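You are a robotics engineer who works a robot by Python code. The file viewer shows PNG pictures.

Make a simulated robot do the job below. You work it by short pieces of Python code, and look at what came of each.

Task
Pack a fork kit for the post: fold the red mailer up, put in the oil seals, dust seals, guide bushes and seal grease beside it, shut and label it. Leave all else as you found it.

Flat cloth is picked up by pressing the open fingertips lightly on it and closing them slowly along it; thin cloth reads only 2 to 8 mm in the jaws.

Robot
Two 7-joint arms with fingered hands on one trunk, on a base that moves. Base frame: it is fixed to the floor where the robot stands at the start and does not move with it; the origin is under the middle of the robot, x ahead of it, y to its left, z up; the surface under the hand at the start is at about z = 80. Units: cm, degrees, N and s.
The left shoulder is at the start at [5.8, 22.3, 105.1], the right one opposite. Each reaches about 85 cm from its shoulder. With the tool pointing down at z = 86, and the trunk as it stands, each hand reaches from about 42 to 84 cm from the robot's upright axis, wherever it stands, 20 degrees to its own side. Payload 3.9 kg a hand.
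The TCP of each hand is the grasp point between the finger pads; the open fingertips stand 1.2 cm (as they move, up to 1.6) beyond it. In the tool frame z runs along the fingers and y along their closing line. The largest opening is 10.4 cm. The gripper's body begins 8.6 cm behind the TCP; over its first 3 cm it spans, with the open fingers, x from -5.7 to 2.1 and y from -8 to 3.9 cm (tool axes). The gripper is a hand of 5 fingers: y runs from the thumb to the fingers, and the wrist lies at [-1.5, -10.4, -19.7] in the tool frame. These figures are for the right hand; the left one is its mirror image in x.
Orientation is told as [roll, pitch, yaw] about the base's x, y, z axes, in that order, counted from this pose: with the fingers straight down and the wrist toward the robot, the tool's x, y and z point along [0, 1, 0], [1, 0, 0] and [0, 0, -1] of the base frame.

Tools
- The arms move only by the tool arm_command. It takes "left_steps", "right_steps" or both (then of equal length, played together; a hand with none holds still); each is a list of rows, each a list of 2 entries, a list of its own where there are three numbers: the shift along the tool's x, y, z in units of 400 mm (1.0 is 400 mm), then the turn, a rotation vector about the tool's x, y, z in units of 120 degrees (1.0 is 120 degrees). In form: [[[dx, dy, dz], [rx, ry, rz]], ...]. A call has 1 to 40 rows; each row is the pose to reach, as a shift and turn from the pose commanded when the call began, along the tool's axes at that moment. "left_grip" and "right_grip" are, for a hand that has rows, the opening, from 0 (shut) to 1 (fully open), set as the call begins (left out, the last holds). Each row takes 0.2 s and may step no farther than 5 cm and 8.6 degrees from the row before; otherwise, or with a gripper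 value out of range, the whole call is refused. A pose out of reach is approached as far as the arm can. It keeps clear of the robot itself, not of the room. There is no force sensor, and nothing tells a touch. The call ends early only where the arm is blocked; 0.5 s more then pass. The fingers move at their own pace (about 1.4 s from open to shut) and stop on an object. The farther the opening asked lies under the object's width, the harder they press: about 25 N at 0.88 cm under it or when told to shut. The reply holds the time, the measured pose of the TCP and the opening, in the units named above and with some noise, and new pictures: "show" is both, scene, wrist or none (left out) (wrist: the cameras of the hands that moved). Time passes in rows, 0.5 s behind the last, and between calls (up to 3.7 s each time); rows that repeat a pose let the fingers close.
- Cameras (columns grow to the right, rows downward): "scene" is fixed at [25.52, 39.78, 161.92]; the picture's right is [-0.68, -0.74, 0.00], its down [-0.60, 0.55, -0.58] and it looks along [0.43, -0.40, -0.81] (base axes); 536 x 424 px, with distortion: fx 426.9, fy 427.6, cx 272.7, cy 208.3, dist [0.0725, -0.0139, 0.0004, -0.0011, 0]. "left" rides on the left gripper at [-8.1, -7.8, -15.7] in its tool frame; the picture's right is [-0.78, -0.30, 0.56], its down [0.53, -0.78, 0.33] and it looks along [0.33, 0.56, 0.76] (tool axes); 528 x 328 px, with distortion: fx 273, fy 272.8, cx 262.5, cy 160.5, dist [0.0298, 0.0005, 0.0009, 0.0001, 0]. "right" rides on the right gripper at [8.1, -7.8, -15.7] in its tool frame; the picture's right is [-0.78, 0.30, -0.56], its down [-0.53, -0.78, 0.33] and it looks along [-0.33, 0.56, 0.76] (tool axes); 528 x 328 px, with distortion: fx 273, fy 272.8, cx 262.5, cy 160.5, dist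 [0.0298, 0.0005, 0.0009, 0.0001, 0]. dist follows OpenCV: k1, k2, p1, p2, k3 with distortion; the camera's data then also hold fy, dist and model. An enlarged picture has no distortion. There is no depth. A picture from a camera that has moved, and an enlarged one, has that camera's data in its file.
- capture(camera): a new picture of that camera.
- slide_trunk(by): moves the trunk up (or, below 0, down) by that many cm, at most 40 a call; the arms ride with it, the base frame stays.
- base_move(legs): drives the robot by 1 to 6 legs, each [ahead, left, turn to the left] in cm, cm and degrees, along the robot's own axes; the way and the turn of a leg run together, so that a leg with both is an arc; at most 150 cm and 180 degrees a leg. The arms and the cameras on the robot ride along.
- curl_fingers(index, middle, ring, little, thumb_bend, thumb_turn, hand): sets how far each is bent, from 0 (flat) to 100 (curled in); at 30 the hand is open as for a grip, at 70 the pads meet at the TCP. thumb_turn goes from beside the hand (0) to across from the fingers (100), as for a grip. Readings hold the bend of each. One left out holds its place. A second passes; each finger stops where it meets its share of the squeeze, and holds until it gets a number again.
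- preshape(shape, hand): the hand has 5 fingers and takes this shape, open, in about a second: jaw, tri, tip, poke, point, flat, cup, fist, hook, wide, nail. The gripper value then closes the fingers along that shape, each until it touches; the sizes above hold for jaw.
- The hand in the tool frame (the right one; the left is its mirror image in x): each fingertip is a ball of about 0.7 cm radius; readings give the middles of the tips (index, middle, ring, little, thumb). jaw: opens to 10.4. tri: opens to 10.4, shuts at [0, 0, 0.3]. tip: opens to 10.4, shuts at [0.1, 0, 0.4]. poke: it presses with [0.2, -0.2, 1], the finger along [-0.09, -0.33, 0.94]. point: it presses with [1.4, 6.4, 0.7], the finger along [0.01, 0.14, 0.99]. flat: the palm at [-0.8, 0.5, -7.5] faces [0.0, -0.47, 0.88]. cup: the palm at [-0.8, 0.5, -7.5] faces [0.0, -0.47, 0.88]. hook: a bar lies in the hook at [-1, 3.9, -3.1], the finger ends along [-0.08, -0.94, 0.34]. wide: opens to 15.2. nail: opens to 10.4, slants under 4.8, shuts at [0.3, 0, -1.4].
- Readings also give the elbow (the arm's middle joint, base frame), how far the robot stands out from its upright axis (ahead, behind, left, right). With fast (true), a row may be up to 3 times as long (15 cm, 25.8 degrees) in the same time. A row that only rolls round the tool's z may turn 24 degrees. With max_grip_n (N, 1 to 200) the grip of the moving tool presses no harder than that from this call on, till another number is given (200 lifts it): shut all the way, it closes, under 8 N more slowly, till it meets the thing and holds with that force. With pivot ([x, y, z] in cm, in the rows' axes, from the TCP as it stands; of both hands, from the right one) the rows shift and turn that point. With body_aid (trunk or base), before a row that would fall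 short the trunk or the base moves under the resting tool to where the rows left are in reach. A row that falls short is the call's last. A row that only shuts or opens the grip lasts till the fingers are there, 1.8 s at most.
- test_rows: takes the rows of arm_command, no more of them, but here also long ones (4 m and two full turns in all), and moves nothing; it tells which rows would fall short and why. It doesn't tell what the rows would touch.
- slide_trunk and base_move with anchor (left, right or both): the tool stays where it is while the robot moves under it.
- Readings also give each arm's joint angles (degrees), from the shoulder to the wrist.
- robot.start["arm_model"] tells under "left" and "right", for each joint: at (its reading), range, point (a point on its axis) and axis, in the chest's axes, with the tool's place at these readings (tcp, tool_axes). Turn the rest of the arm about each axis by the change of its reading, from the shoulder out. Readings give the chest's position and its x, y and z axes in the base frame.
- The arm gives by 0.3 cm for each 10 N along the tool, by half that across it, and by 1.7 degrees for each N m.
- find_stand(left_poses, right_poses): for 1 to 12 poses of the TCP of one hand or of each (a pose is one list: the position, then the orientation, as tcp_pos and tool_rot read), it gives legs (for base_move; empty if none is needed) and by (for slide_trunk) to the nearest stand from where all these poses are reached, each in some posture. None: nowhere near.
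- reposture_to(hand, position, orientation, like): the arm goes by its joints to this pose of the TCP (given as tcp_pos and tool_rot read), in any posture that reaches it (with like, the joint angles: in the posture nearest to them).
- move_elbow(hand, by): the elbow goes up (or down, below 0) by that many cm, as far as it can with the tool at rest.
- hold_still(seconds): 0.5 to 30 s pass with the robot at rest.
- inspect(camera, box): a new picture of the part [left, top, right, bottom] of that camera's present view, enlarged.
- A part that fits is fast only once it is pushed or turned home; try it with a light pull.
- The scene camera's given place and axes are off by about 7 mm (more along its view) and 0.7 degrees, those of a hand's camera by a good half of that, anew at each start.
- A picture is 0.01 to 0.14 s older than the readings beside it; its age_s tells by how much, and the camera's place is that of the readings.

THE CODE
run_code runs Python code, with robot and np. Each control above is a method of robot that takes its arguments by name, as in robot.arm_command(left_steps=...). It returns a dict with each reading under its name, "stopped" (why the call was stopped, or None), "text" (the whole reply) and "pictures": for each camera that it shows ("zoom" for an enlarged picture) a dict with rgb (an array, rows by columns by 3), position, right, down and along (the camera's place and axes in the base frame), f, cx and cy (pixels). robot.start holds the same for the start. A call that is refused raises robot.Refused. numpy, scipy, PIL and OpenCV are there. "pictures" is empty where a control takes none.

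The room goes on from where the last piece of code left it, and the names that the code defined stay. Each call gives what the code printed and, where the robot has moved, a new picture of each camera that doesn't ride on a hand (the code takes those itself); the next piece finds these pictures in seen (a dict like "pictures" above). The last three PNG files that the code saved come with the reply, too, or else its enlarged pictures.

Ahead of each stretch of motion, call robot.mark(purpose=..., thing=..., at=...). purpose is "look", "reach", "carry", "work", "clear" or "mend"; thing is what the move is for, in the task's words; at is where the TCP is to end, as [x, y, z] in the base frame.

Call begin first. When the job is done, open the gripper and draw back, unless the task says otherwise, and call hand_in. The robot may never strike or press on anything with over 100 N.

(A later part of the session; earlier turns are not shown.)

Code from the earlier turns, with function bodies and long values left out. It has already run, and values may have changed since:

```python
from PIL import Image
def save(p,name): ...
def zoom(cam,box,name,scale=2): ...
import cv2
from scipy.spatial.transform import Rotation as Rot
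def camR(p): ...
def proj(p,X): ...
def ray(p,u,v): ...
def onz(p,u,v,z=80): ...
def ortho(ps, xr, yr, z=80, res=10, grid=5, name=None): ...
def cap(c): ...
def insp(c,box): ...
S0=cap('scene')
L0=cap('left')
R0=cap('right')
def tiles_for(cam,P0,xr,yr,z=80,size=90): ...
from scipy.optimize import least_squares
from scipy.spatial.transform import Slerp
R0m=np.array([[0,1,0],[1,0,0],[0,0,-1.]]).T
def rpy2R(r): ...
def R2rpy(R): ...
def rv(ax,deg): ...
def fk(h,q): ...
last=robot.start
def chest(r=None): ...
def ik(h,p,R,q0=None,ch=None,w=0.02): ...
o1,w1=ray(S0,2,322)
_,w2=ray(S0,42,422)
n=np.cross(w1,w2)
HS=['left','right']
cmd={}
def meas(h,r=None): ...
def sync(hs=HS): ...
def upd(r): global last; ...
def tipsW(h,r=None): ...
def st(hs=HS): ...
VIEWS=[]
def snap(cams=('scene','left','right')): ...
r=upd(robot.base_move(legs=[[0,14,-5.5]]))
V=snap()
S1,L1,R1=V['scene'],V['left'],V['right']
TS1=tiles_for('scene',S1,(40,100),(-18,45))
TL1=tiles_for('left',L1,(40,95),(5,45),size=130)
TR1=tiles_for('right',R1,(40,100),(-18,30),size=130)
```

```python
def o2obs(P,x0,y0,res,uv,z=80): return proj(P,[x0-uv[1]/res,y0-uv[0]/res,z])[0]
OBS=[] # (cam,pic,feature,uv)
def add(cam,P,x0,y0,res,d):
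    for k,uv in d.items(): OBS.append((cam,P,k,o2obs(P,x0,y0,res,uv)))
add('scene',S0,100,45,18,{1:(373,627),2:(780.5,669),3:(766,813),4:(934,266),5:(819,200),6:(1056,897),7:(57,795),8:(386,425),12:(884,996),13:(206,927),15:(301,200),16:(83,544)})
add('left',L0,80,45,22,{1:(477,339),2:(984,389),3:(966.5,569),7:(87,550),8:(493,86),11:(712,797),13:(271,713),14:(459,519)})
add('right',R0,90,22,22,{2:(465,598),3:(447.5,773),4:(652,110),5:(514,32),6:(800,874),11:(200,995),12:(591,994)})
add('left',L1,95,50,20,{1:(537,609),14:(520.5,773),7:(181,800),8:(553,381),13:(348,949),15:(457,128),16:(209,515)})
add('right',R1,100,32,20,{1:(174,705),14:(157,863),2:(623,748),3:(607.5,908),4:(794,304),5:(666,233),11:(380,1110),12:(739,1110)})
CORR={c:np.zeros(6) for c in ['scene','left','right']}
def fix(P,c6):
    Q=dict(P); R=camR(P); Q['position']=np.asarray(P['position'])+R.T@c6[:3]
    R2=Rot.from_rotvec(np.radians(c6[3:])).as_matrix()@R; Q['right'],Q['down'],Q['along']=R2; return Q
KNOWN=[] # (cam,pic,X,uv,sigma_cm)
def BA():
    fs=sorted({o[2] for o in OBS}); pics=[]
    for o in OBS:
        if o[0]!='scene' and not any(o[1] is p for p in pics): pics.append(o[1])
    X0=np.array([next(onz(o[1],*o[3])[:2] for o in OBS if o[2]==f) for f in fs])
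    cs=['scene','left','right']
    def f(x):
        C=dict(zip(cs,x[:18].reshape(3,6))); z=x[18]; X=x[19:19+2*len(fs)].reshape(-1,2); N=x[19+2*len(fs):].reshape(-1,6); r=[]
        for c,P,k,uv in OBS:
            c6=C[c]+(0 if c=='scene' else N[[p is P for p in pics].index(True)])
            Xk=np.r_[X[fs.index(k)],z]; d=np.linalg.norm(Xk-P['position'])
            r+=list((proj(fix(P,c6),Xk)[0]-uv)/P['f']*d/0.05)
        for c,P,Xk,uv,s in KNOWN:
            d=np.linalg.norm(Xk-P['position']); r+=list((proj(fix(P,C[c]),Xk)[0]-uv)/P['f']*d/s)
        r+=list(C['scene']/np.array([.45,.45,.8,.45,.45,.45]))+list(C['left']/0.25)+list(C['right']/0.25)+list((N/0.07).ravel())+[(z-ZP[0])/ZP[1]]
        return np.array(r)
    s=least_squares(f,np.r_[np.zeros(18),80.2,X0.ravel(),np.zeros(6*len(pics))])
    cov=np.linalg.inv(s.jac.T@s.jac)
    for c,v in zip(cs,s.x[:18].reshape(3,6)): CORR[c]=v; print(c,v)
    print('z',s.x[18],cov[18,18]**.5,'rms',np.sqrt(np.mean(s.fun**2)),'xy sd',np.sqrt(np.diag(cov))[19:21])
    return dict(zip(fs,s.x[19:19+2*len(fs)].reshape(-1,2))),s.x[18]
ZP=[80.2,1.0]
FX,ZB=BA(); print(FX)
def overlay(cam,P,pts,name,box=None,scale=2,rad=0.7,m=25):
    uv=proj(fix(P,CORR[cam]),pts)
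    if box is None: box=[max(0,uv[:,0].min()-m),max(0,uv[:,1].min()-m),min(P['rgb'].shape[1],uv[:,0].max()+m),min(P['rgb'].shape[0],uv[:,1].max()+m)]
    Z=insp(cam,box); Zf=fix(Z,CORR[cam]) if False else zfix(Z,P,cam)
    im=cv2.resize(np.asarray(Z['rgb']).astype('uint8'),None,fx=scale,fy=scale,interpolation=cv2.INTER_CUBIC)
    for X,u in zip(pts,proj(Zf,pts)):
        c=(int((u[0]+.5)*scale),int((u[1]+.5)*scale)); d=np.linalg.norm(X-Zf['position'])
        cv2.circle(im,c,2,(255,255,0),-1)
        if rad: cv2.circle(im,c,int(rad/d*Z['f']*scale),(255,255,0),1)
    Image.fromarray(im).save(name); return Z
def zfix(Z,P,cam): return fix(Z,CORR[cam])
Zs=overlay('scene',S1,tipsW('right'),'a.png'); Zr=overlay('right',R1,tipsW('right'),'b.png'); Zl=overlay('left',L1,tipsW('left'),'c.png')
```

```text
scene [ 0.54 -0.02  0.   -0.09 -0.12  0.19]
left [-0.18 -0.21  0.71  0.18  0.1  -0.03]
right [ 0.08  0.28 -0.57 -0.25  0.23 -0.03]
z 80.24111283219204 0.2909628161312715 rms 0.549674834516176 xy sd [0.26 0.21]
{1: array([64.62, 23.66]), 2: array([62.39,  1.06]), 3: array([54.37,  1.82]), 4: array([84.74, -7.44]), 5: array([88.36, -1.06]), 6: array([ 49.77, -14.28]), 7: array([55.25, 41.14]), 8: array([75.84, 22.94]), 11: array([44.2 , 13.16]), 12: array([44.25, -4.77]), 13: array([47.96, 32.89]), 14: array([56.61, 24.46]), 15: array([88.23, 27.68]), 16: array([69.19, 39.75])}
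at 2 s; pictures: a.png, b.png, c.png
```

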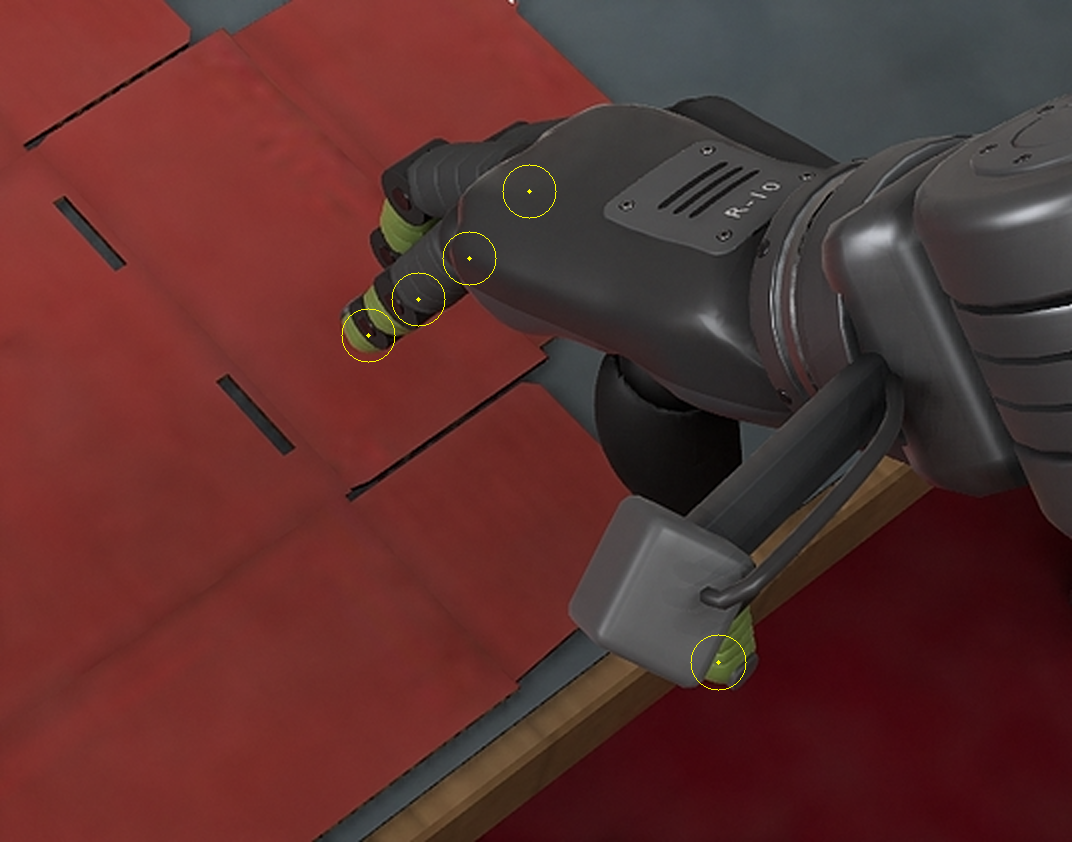

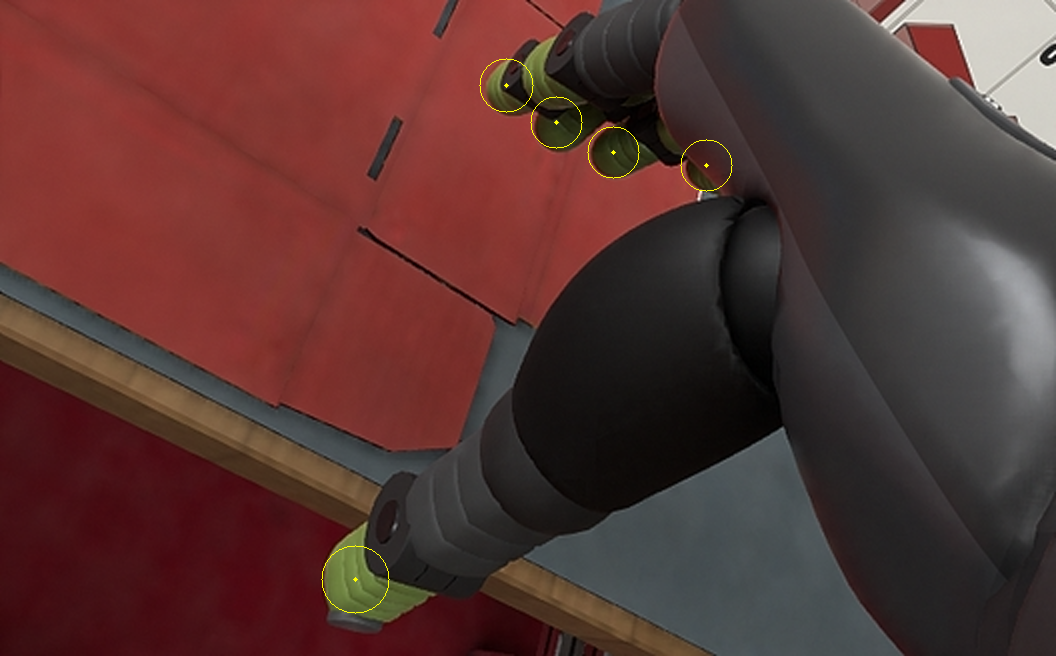

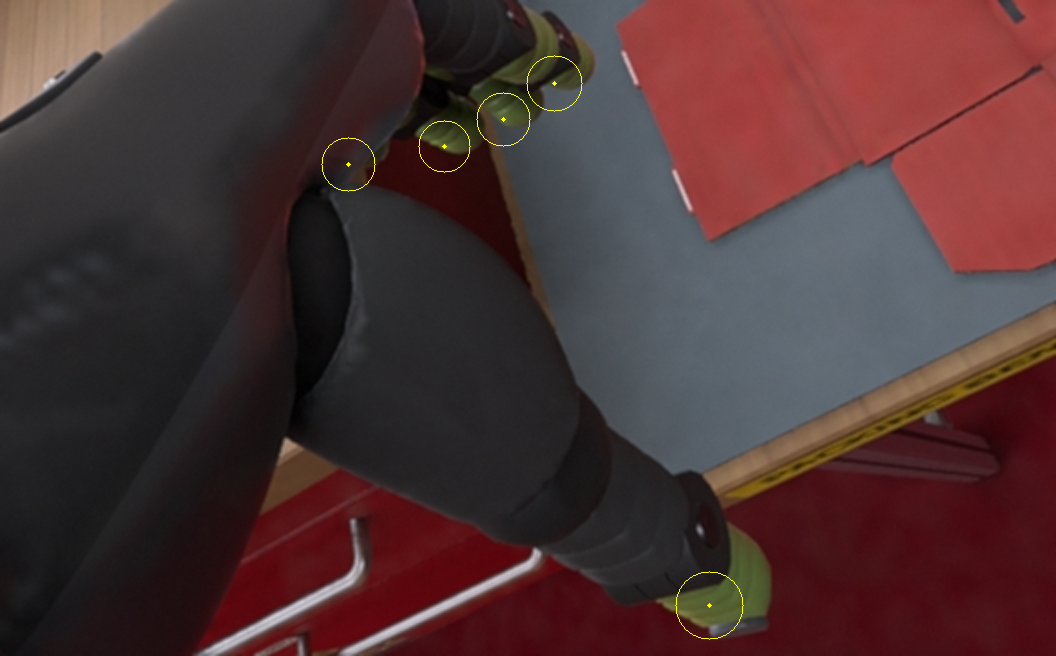

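```python
def addknown(cam,Z,X,uv,s=0.08,scale=2): KNOWN.append((cam,Z,np.array(X),np.array(uv)/scale-0.5,s))
tr,tl=tipsW('right'),tipsW('left')
for i,uv in {0:(510,84),1:(557,120),2:(614,151),4:(361,582)}.items(): addknown('right',Zr,tr[i],uv)
for i,uv in {0:(568,63),1:(516,101),2:(455,128),4:(738,588)}.items(): addknown('left',Zl,tl[i],uv)
for i,uv in {0:(366,330),4:(728,657)}.items(): addknown('scene',Zs,tr[i],uv,0.12)
FX,ZB=BA(); print(FX)
a=FX[1]+FX[14]-FX[2]-FX[3]; TH=np.degrees(np.arctan2(-a[0],a[1])); O=np.r_[(FX[1]+FX[14]+FX[2]+FX[3])/4,80.0]; print(O,TH)
def B2W(p): return np.asarray(p,float)@rv([0,0,1],TH).T+O
def W2B(p): return (np.asarray(p,float)-O)@rv([0,0,1],TH)
def orthoB(ps,cam,ur,vr,z=0.2,res=16,grid=5,name=None):
    us=np.arange(ur[1],ur[0],-1/res); vs=np.arange(vr[1],vr[0],-1/res)
    Vv,Uu=np.meshgrid(vs,us); P=B2W(np.stack([Uu.ravel(),Vv.ravel(),np.full(Uu.size,z)],1))
    out=np.zeros(Uu.shape+(3,),np.uint8)
    for p in ps:
        uv=proj(fix(p,CORR[cam]),P).astype(np.float32); rgb=np.asarray(p['rgb']).astype('uint8')
        m=((uv[:,0]>1)&(uv[:,0]<rgb.shape[1]-2)&(uv[:,1]>1)&(uv[:,1]<rgb.shape[0]-2)).reshape(Uu.shape)
        w=cv2.remap(rgb,uv[:,0].reshape(Uu.shape),uv[:,1].reshape(Uu.shape),cv2.INTER_CUBIC); out[m]=w[m]
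    for x in np.arange(np.ceil(ur[0]/grid)*grid,ur[1],grid):
        v=int(round((ur[1]-x)*res)); cv2.putText(out,'%g'%x,(2,v+4),0,0.4,(255,255,0),1)
        for y in np.arange(np.ceil(vr[0]/grid)*grid,vr[1],grid):
            cv2.drawMarker(out,(int(round((vr[1]-y)*res)),v),(255,255,0),cv2.MARKER_CROSS,5,1)
    for y in np.arange(np.ceil(vr[0]/grid)*grid,vr[1],grid): cv2.putText(out,'%g'%y,(int(round((vr[1]-y)*res))-8,12),0,0.4,(255,255,0),1)
    if name: Image.fromarray(out).save(name)
    return out
orthoB([S1]+TS1,'scene',(-20,40),(-30,30),z=ZB-80,res=20,name='a.png');
```

```text
scene [ 0.32  0.01 -0.7  -0.05 -0.1   0.24]
left [-0.58  0.23  0.86  0.1  -0.06  0.07]
right [ 0.02  0.29 -0.62 -0.25  0.3  -0.  ]
z 79.83266868248477 0.20754299194806794 rms 0.6928434678236383 xy sd [0.18 0.08]
{1: array([64.86, 24.02]), 2: array([62.62,  1.14]), 3: array([54.51,  1.91]), 4: array([85.2 , -7.41]), 5: array([88.86, -0.97]), 6: array([ 49.87, -14.39]), 7: array([55.36, 41.66]), 8: array([76.19, 23.29]), 11: array([44.21, 13.39]), 12: array([44.28, -4.77]), 13: array([48.  , 33.34]), 14: array([56.75, 24.83]), 15: array([88.71, 28.08]), 16: array([69.45, 40.28])}
[59.69 12.97 80.  ] -5.58723015707513
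at 2 s; pictures: a.png
```

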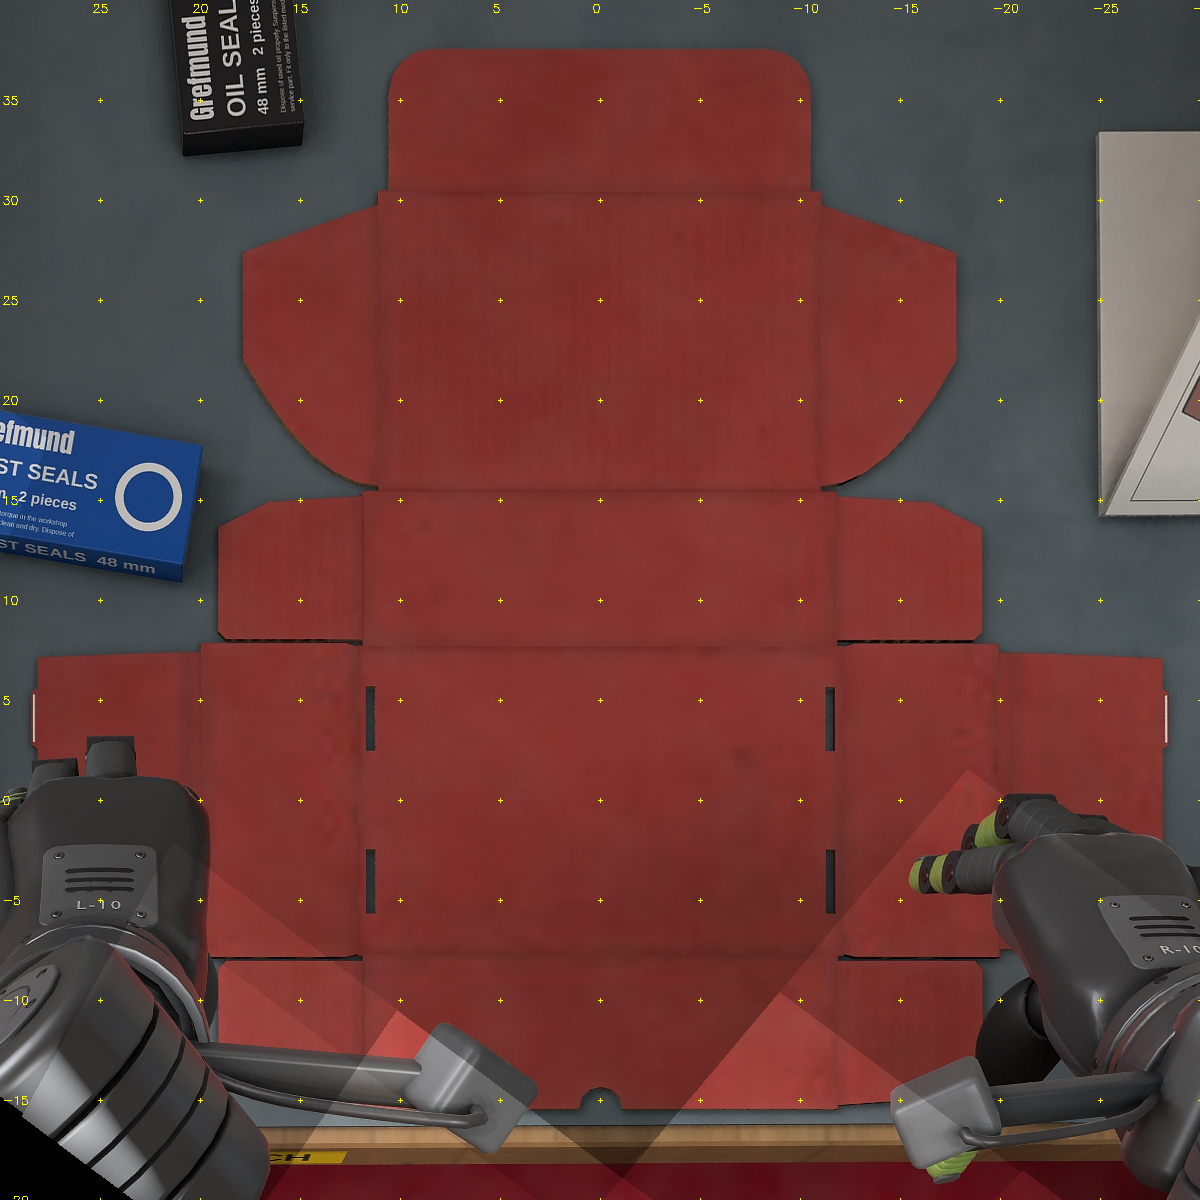

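```python
from scipy.interpolate import PchipInterpolator
def RB(yaw=0,pitch=0,roll=0):
    # yaw in blank frame; pitch>0: fingers point toward tool +y (thumb side lower); roll about tool y
    R=rv([0,0,1],TH+yaw)@R0m
    return R@rv([1,0,0],-pitch)@rv([0,1,0],roll)
def PB(p,R,off=(0,0,0)): return (B2W(p)-R@np.asarray(off,float),R)
def ang(Ra,Rb): return np.degrees(np.linalg.norm(Rot.from_matrix(Ra.T@Rb).as_rotvec()))
def mkpath(wps,v=4.0,w=7.8):
    # returns f(s in 0..1) and cost in rows
    W=[wps[0]]; c=[0]
    for p,R in wps[1:]:
        d=max(np.linalg.norm(p-W[-1][0])/v,ang(W[-1][1],R)/w)
        if d>1e-4: W.append((np.array(p,float),R)); c.append(c[-1]+d)
    if len(W)==1: return (lambda s:W[0]),0
    c=np.array(c); Pp=PchipInterpolator(c,np.array([x[0] for x in W])); Sl=Slerp(c,Rot.from_matrix([x[1] for x in W]))
    return (lambda s:(Pp(min(s,1)*c[-1]),Sl(min(s*c[-1],c[-1])).as_matrix())),c[-1]
def ease(n):
    wv=np.ones(n)
    if n>=4: wv[0]=.55; wv[-1]=.45
    if n>=7: wv[0]=.45; wv[1]=.85; wv[-1]=.35; wv[-2]=.7
    s=np.cumsum(wv); return s/s[-1]
def plan(left=None,right=None,v=4.0,w=7.8,start=None):
    F={}; start=start or cmd
    for h,x in (('left',left),('right',right)):
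        if x is not None: F[h]=mkpath([start[h]]+list(x),v,w)
    n=max(1,int(np.ceil(max(f[1] for f in F.values()))))
    while True:
        out={h:[f[0](s) for s in ease(n)] for h,f in F.items()}
        ok=all(np.linalg.norm(a[0]-b[0])<=min(4.9,v*1.25) and ang(a[1],b[1])<=8.5 for h in out for a,b in zip([start[h]]+out[h][:-1],out[h]))
        if ok: return out
        n+=1
def torows(h,poses):
    p0,R0_=cmd[h]
    return [[(R0_.T@(p-p0)/40).tolist(),(np.degrees(Rot.from_matrix(R0_.T@R).as_rotvec())/120).tolist()] for p,R in poses]
def test(pl):
    n=len(next(iter(pl.values()))); idx=np.unique(np.linspace(0,n-1,min(n,40)).round().astype(int))
    r=robot.test_rows(**{h+'_steps':torows(h,[pl[h][i] for i in idx]) for h in pl}); print(r['text']); return r
def run(pl,lg=None,rg=None,quiet=False,**kw):
    n=len(next(iter(pl.values())))
    for i in range(0,n,40):
        a={h+'_steps':torows(h,pl[h][i:i+40]) for h in pl}
        if lg is not None: a['left_grip']=lg
        if rg is not None: a['right_grip']=rg
        r=upd(robot.arm_command(**a,**kw))
        if r.get('stopped'):
            print(r['text']); sync(list(pl)); return r
        for h in pl: cmd[h]=pl[h][min(n,i+40)-1]
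        extra=[l for l in r['text'].split('\n') if not any(l.startswith(k) for k in ('clock','left_','right_','trunk travel','robot x','stands out','chest '))]
        if extra: print('NOTE',extra)
    if not quiet: st(list(pl))
    return r
def go(left=None,right=None,v=4.0,w=7.8,**kw): return run(plan(left,right,v,w),**kw)
def cat(*pls): return {h:sum([p[h] for p in pls],[]) for h in pls[0]}
def ends(pl): d=dict(cmd); d.update({h:pl[h][-1] for h in pl}); return d
print(RB(0,20)[:,2])
pl=plan(left=[PB([-3,18,12],RB(-50)),PB([3,11,3],RB(-85))],right=[PB([-14,-4,6],RB(0,15))]); print(len(pl['left'])); test(pl)
for h in pl: print(ik(h,*pl[h][-1])[:2])
```

```text
[ 0.34 -0.03 -0.94]
12
every row is in reach
left fingertips at the last pose, as now bent (base frame): [[62.9, 17.6, 82.6], [64.6, 17.5, 82.5], [66.3, 17.4, 82.9], [67.8, 17.7, 84.8], [63.7, 29.3, 82.8]]
right fingertips at the last pose, as now bent (base frame): [[50.9, 10.3, 87.2], [50.9, 8.6, 87.1], [50.6, 6.9, 87.5], [49.8, 5.5, 89.3], [39.6, 10.8, 84.3]]
(array([ 75.06,  21.21, -36.44,  58.18,  78.65, -93.49, -60.72]), np.float64(0.0031764110075561207))
(array([  97.03,   17.71,  -93.54,  126.26, -144.56,  103.48,  -76.42]), np.float64(0.0009393220156393372))
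at 2 s; pictures: scene
```

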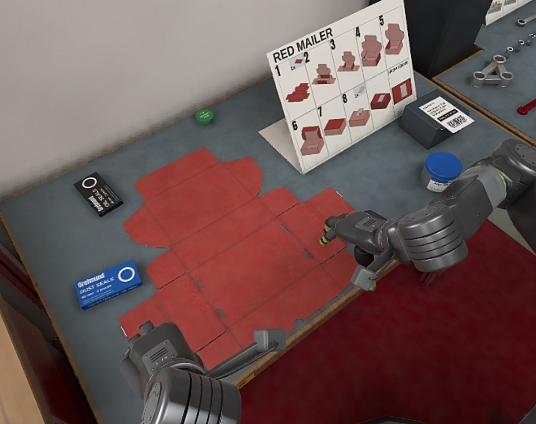

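```python
robot.mark(purpose='reach',thing='red mailer',at=B2W([-14,-4,6]).tolist())
upd(robot.preshape(shape='nail',hand='right'))
r=run(pl,rg=0.40); print(last['right_fingertips'],last['right_bend'],last['chest position'])
V=snap()
Zr=overlay('right',V['right'],tipsW('right')[[0,4]],'a.png',m=40)
Zs=overlay('scene',V['scene'],tipsW('right')[[0,4]],'b.png',m=30)
save(V['left'],'c.png')
```

```text
NOTE ["left joints allow a turn about the tool's z of: [30.0, -210.0]", "right joints allow a turn about the tool's z of: [270.0, -80.0]"]
left [63.49 23.26 83.02] [ -0.2   0.2 -90.5] err [-0.25 -0.37  0.02] open 10.37 q [ 78.  25. -46.  60.  87. -89. -59.]
right [45.33 10.2  86.03] [  0.  -14.8  -5.4] err [-0.03 -0.16  0.03] open 4.2 q [ 105.   17. -101.  127. -140.   99.  -69.]
[[0.04, 2.81, -1.39], [-0.88, -0.41, -4.71], [-2.53, -0.73, -5.49], [-3.59, -0.81, -6.2], [0.18, -2.84, -1.53]] [63.0, 93.0, 95.0, 96.0, 42.0, 100.0] [2.8, 14.0, 106.16]
at 6 s; pictures: scene, a.png, b.png, c.png
```

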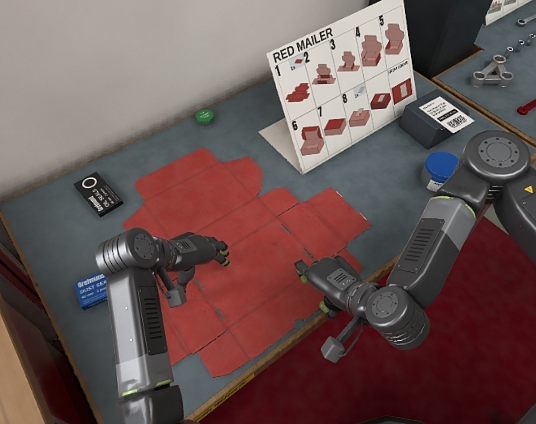

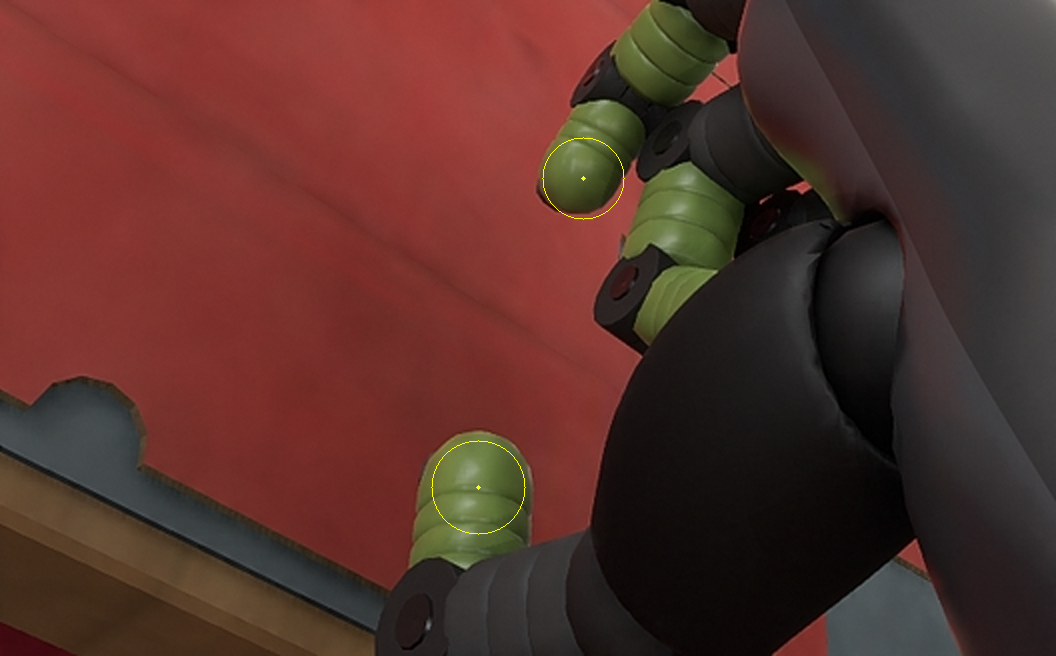

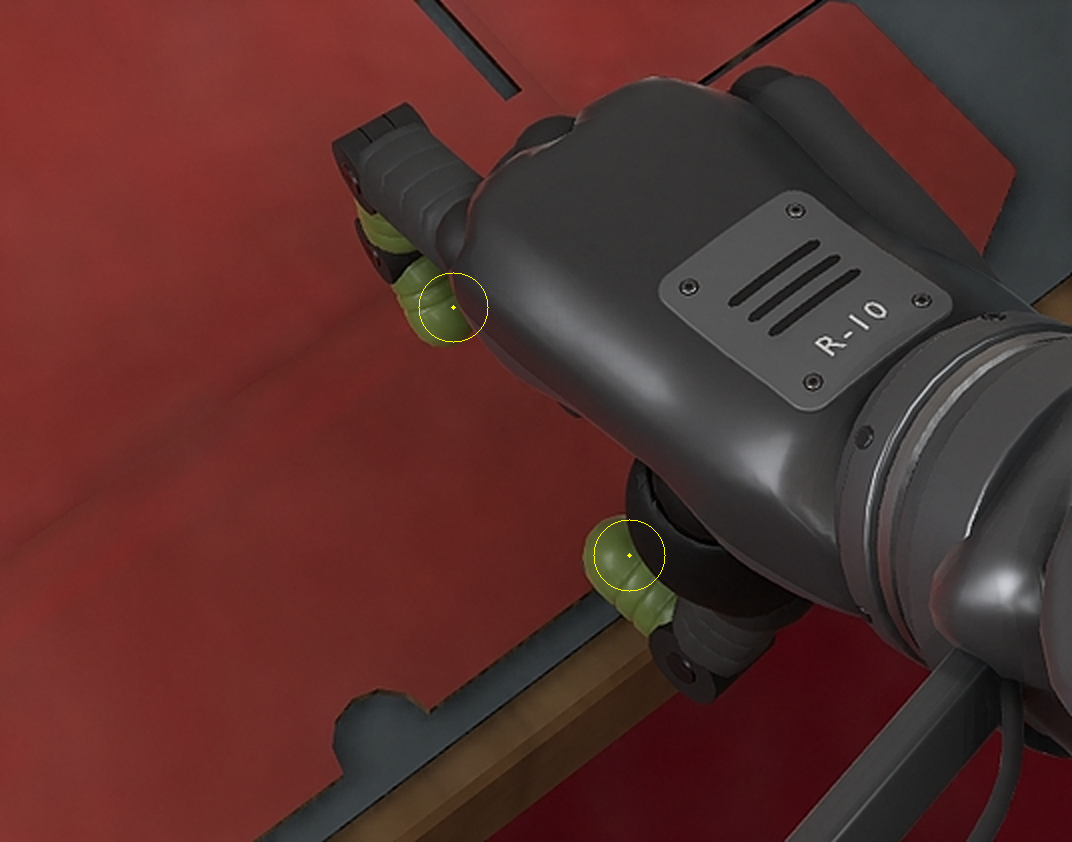

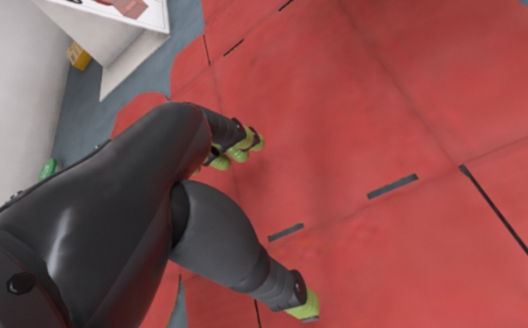

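```python
ZY=zoom('left',[40,10,140,110],'a.png')
V2=V
print(tipsW('right'))
Za=overlay('right',V['right'],tipsW('right')[[4]],'b.png',m=35,rad=0.0)
Zb=overlay('scene',V['scene'],tipsW('right')[[4]],'c.png',m=14,rad=0.0)
```

```text
[[47.68 10.02 88.09]
 [43.65  9.47 90.48]
 [42.99  7.88 91.15]
 [42.64  6.85 91.82]
 [42.22 10.67 86.78]]
at 6 s; pictures: a.png, b.png, c.png
```

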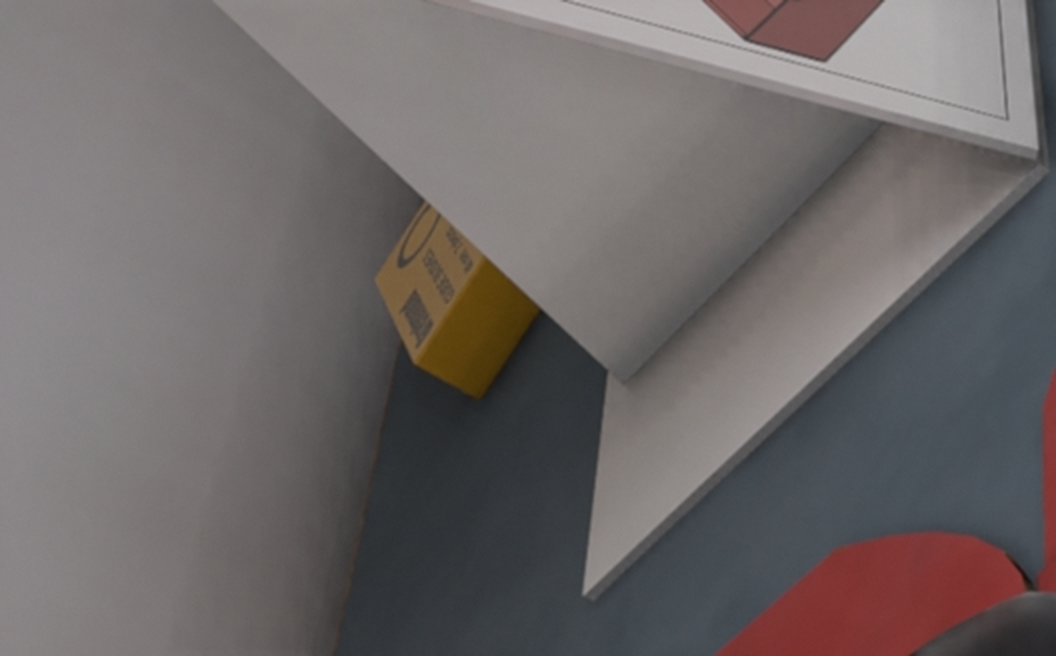

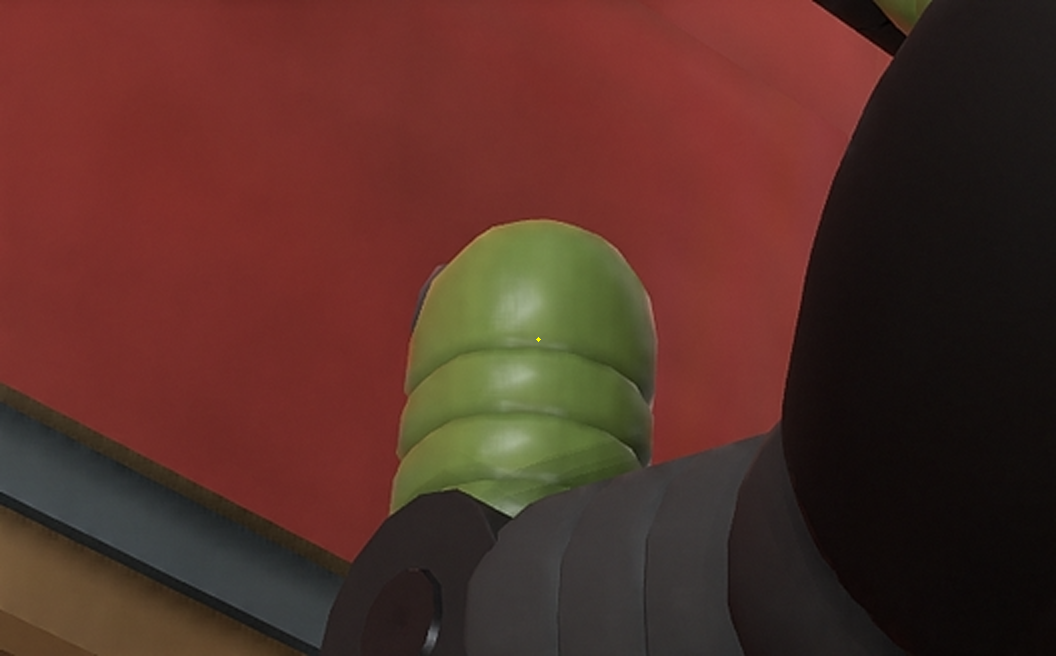

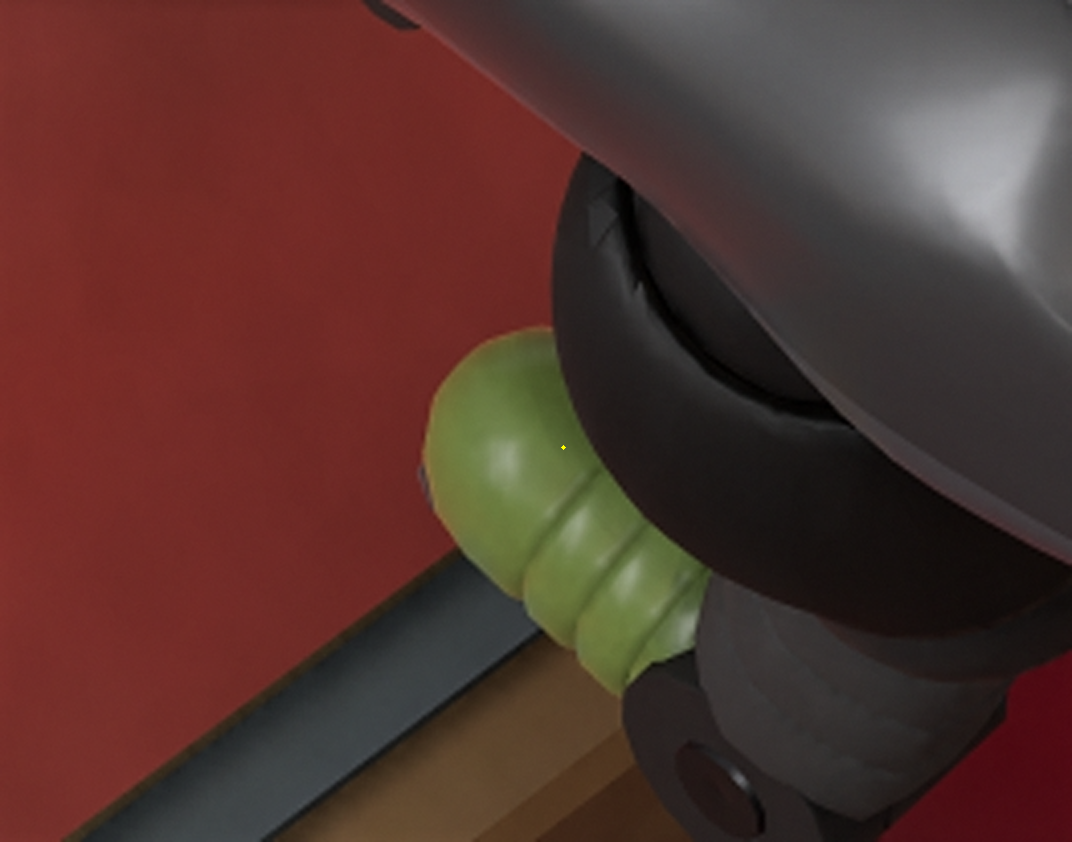

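```python
def tri(obs):
    A=np.zeros((3,3)); b=np.zeros(3); rs=[]
    for cam,P,uv in obs:
        o,w=ray(fix(P,CORR[cam]),*uv); M=np.eye(3)-np.outer(w,w); A+=M; b+=M@o; rs.append((o,M))
    X=np.linalg.solve(A,b); return X,[round(float(np.linalg.norm(M@(X-o))),2) for o,M in rs]
def z2(uv,s=2): return (uv[0]/s-.5,uv[1]/s-.5)
def onzc(cam,P,uv,z): return onz(fix(P,CORR[cam]),*uv,z)
p,R=meas('right'); T=tipsW('right')[4]
for nm,a,b in [('dip',(398,628),(722,790)),('nail',(440,266),(421,470)),('ball',(533,338),(538,440))]:
    X,e=tri([('right',Za,z2(a)),('scene',Zb,z2(b))]); print(nm,X-T,R.T@(X-p),e)
print(W2B(onzc('left',ZY,z2((478,397)),80)),onzc('left',ZY,z2((478,397)),80),onzc('left',ZY,z2((592,597)),80))
```

```text
dip [-2.23  0.94  0.19] [ 0.91 -5.03 -2.3 ] [0.03, 0.03]
nail [ 0.61  0.49 -0.6 ] [ 0.73 -2.45 -0.81] [0.05, 0.05]
ball [ 0.16 -0.05 -0.22] [ 0.14 -2.73 -1.28] [0.06, 0.06]
[ 41.68 -41.07   0.  ] [ 97.17 -31.96  80.  ] [ 89.82 -14.61  80.  ]
at 6 s; pictures: none, as the robot has not moved
```

```python
r=robot.capture(camera='scene'); print(r['text'][:600])
sync()
TH_N=np.array(last['right_fingertips'][4])
robot.mark(purpose='reach',thing='red mailer',at=B2W([3,11,0.9]).tolist())
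Rs=RB(0,10)
r=go(left=[PB([3,11,0.9],RB(-85))],right=[PB([-17.0,-4,2.5],Rs,TH_N)],v=1.5)
print(last['left_fingertips'],last['left_bend'],last['robot x, y, heading'],last['chest position']); print(W2B(tipsW('left')),W2B(tipsW('right')[[0,4]]))
```

```text
taken
NOTE ["left joints allow a turn about the tool's z of: [30.0, -210.0]", "right joints allow a turn about the tool's z of: [270.0, -80.0]"]
left [64.03 23.8  81.34] [  0.4  -0.8 -90.8] err [0.29 0.17 0.44] open 10.36 q [ 76.  25. -45.  58.  86. -87. -62.]
right [45.51 10.2  81.34] [  0.1 -10.   -5.4] err [ 0.1   0.03 -0.15] open 4.2 q [ 100.   17. -104.  123. -141.   94.  -70.]
[[-0.63, 5.78, 0.31], [1.03, 6.04, 0.35], [2.82, 6.01, 0.05], [4.32, 5.69, -1.92], [0.01, -5.88, 0.25]] [30.0, 30.0, 30.0, 30.0, 30.0, 97.0] [0.73, 14.36, -5.5] [2.76, 14.01, 106.21]
[[ 3.13  5.38  1.11]
 [ 4.8   5.26  1.08]
 [ 6.58  5.44  1.39]
 [ 8.03  5.91  3.37]
 [ 2.79 17.05  1.01]] [[-11.31  -4.1    3.2 ]
 [-16.9   -3.97   2.35]]
at 8 s; pictures: scene
```

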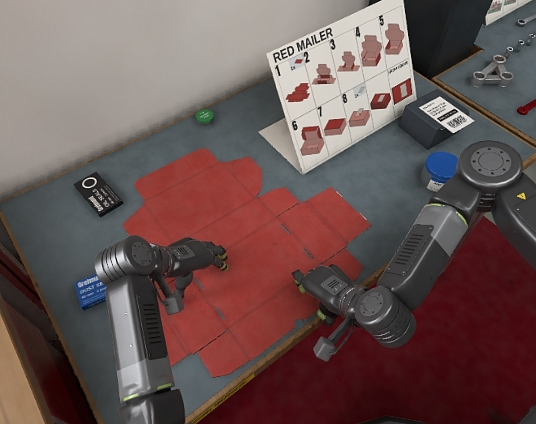

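```python
MOUNT={}
for h in HS:
    ps=[];Rs_=[]
    for Vw in VIEWS[:2]:
        p,R=meas(h,Vw['r']); ps.append(R.T@(Vw[h]['position']-p)); Rs_.append(R.T@camR(Vw[h]).T)
    MOUNT[h]=(np.mean(ps,0),Rot.from_matrix(Rs_).mean().as_matrix()); print(h,ps,ang(*Rs_))
def now(h,P=None):
    P=P or cap(h); R=camR(P).T@MOUNT[h][1].T; return P['position']-R@MOUNT[h][0],R
for i in range(3):
    for h in HS:
        p,R=now(h); print(h,p,R2rpy(R),p-cmd[h][0])
V=snap()
edge=B2W([[-15.42,v,0.25] for v in (-2,-3,-4,-5,-6)]+[[-16.25,v,0.1] for v in (-2,-3,-4,-5,-6)])
Za=overlay('right',V['right'],np.r_[edge,tipsW('right')[[4]]],'a.png',m=30,rad=0.0)
Zb=overlay('left',V['left'],tipsW('left')[[0,1,2]],'b.png',m=30)
```

```text
left [array([ -8.2 ,  -7.99, -15.68]), array([ -8.33,  -7.84, -15.83])] 0.2102960570454981
right [array([  8.1 ,  -7.73, -15.78]), array([  8.  ,  -7.84, -15.87])] 0.3593451739489855
left [64.2  23.53 81.37] [  0.3   -0.71 -90.51] [ 0.45 -0.1   0.47]
right [45.35 10.15 81.51] [ 0.08 -9.93 -5.43] [-0.06 -0.02  0.03]
left [64.2  23.53 81.37] [  0.3   -0.71 -90.51] [ 0.45 -0.1   0.47]
right [45.35 10.15 81.51] [ 0.08 -9.93 -5.43] [-0.06 -0.02  0.03]
left [64.2  23.53 81.37] [  0.3   -0.71 -90.51] [ 0.45 -0.1   0.47]
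right [45.35 10.15 81.51] [ 0.08 -9.93 -5.43] [-0.06 -0.02  0.03]
at 8 s; pictures: a.png, b.png
```

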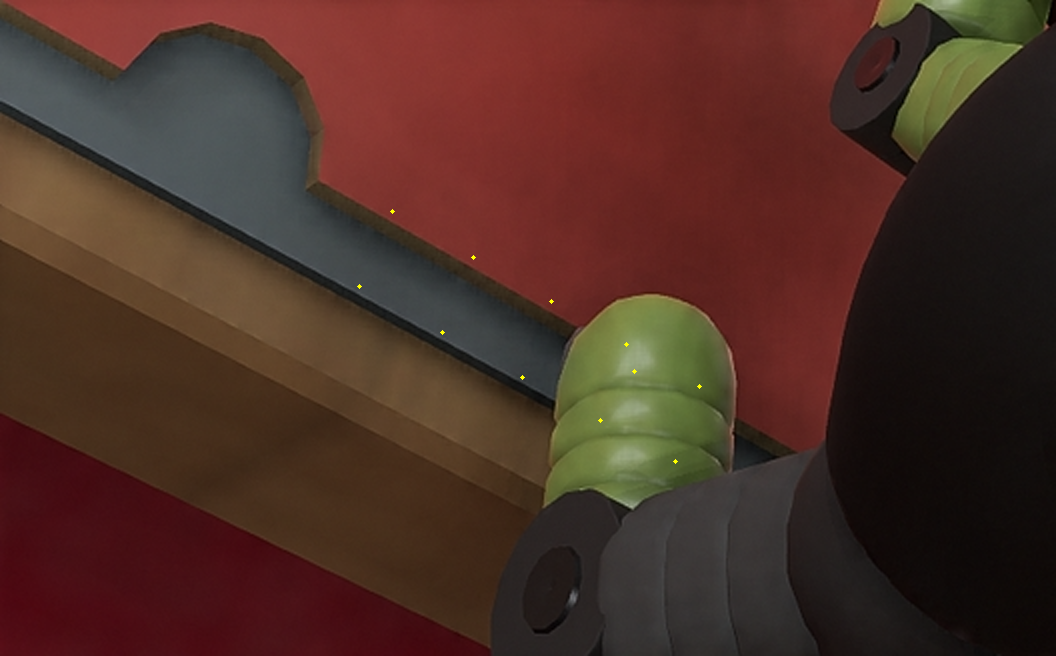

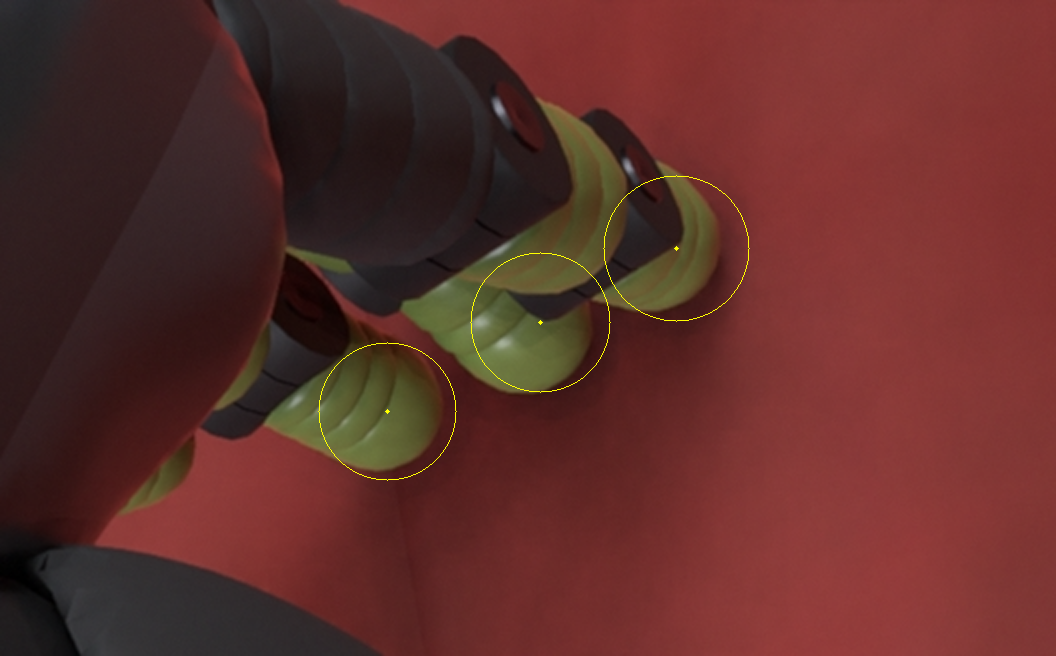

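```python
robot.mark(purpose='work',thing='red mailer',at=PB([-15.5,-4,0.9],Rs,TH_N)[0].tolist())
pl=plan(right=[PB([-16.6,-4,0.9],Rs,TH_N)],v=0.8); pl=cat(pl,plan(right=[PB([-15.5,-4,0.9],Rs,TH_N)],v=0.4,start=ends(pl)))
r=run(pl)
print(last['right_fingertips'],last['right_bend']); print(W2B(tipsW('right')[[0,4]]),now('right')[0]-cmd['right'][0])
V=snap()
Za=overlay('right',V['right'],np.r_[edge,tipsW('right')[[4]]],'a.png',m=30,rad=0.0)
Zb=overlay('scene',V['scene'],np.r_[edge,tipsW('right')[[4]]],'b.png',m=25,rad=0.0)
```

```text
NOTE ["right joints allow a turn about the tool's z of: [280.0, -70.0]"]
right [46.68 10.06 79.88] [ 0.1 -9.7 -5.3] err [-0.22  0.04 -0.01] open 4.2 q [  99.   17. -105.  120. -143.   91.  -71.]
[[0.04, 2.81, -1.39], [-0.88, -0.41, -4.71], [-2.53, -0.73, -5.49], [-3.59, -0.81, -6.2], [0.1, -3.07, -1.45]] [63.0, 93.0, 95.0, 96.0, 41.0, 100.0]
[[-10.13  -4.12   1.72]
 [-15.93  -4.09   0.79]] [-0.22  0.11 -0.07]
at 10 s; pictures: scene, a.png, b.png
```

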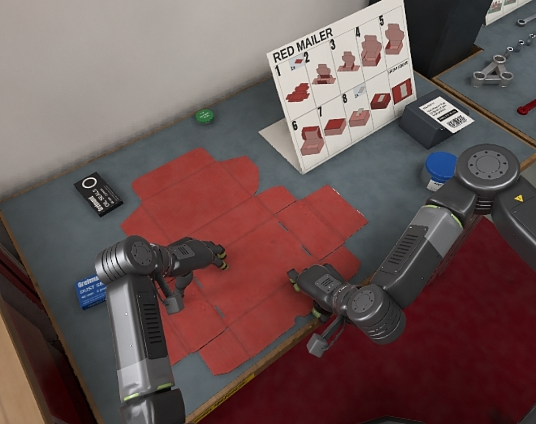

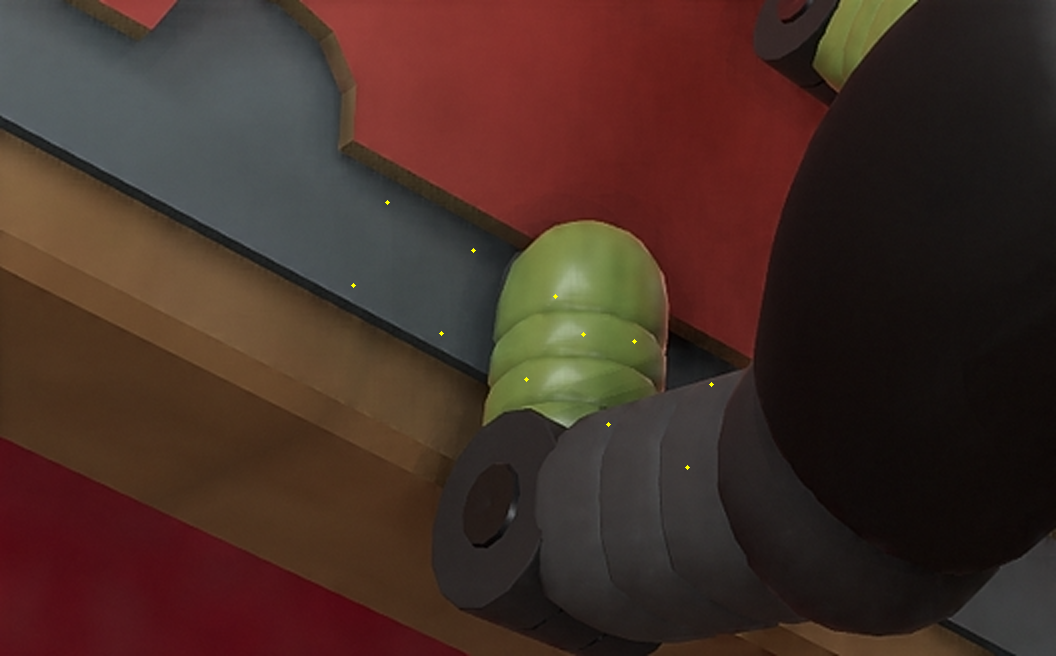

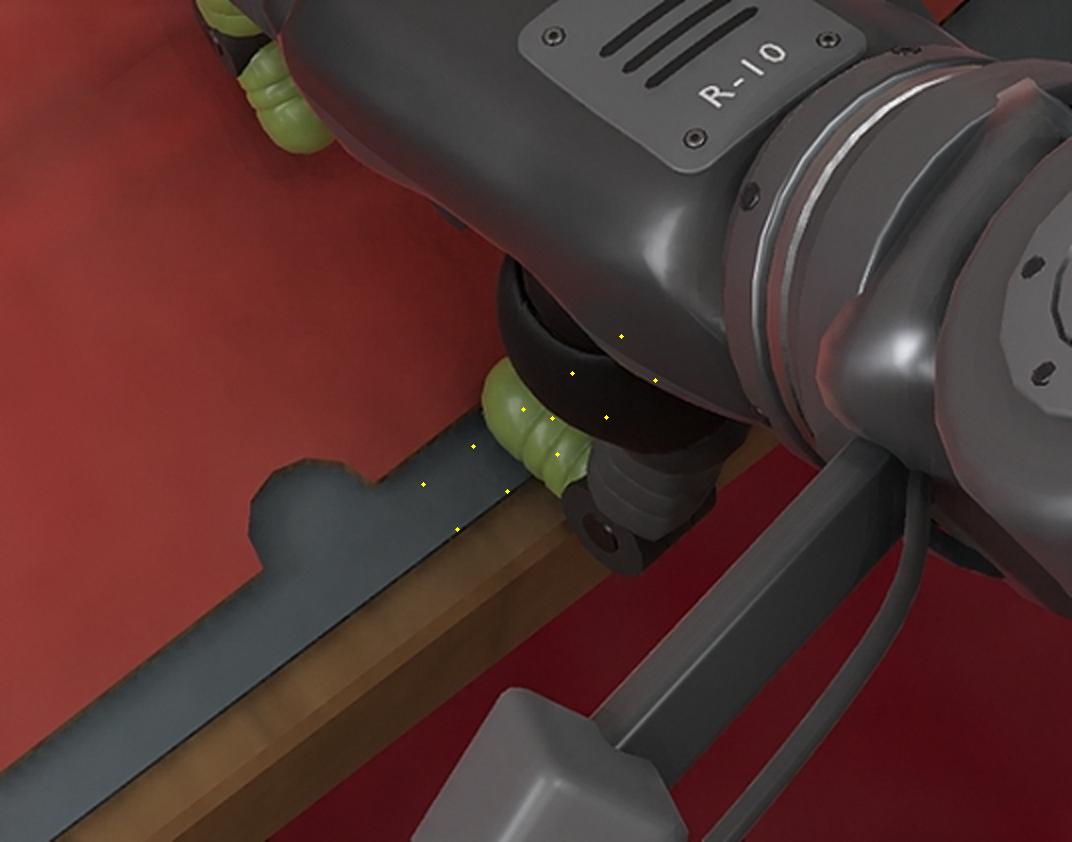

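```python
robot.mark(purpose='work',thing='red mailer',at=PB([-15.2,-4,2.6],Rs,TH_N)[0].tolist())
r=go(right=[PB([-15.45,-4,1.6],Rs,TH_N),PB([-15.2,-4,2.6],Rs,TH_N)],v=0.45)
print(last['right_fingertips'],last['right_bend']); print(W2B(tipsW('right')[[0,4]]),now('right')[0]-cmd['right'][0]); st(['left'])
V=snap()
Za=overlay('right',V['right'],np.r_[edge,tipsW('right')[[4]]],'a.png',m=30,rad=0.0)
Zb=overlay('scene',V['scene'],np.r_[edge,tipsW('right')[[4]]],'b.png',m=25,rad=0.0)
```

```text
NOTE ["right joints allow a turn about the tool's z of: [280.0, -70.0]"]
right [47.13 10.05 81.43] [  0.1 -10.   -5.6] err [-0.07  0.05 -0.16] open 4.29 q [ 101.   18. -104.  121. -141.   91.  -72.]
[[0.04, 2.81, -1.39], [-0.88, -0.41, -4.71], [-2.53, -0.73, -5.49], [-3.59, -0.81, -6.2], [0.07, -2.85, -1.51]] [63.0, 93.0, 95.0, 96.0, 42.0, 100.0]
[[ -9.69  -4.1    3.29]
 [-15.28  -4.06   2.42]] [-0.14  0.02 -0.26]
left [64.19 23.69 81.36] [  0.6  -1.  -90.3] err [0.45 0.06 0.46] open 10.4 q [ 76.  25. -45.  58.  86. -87. -62.]
at 11 s; pictures: scene, a.png, b.png
```

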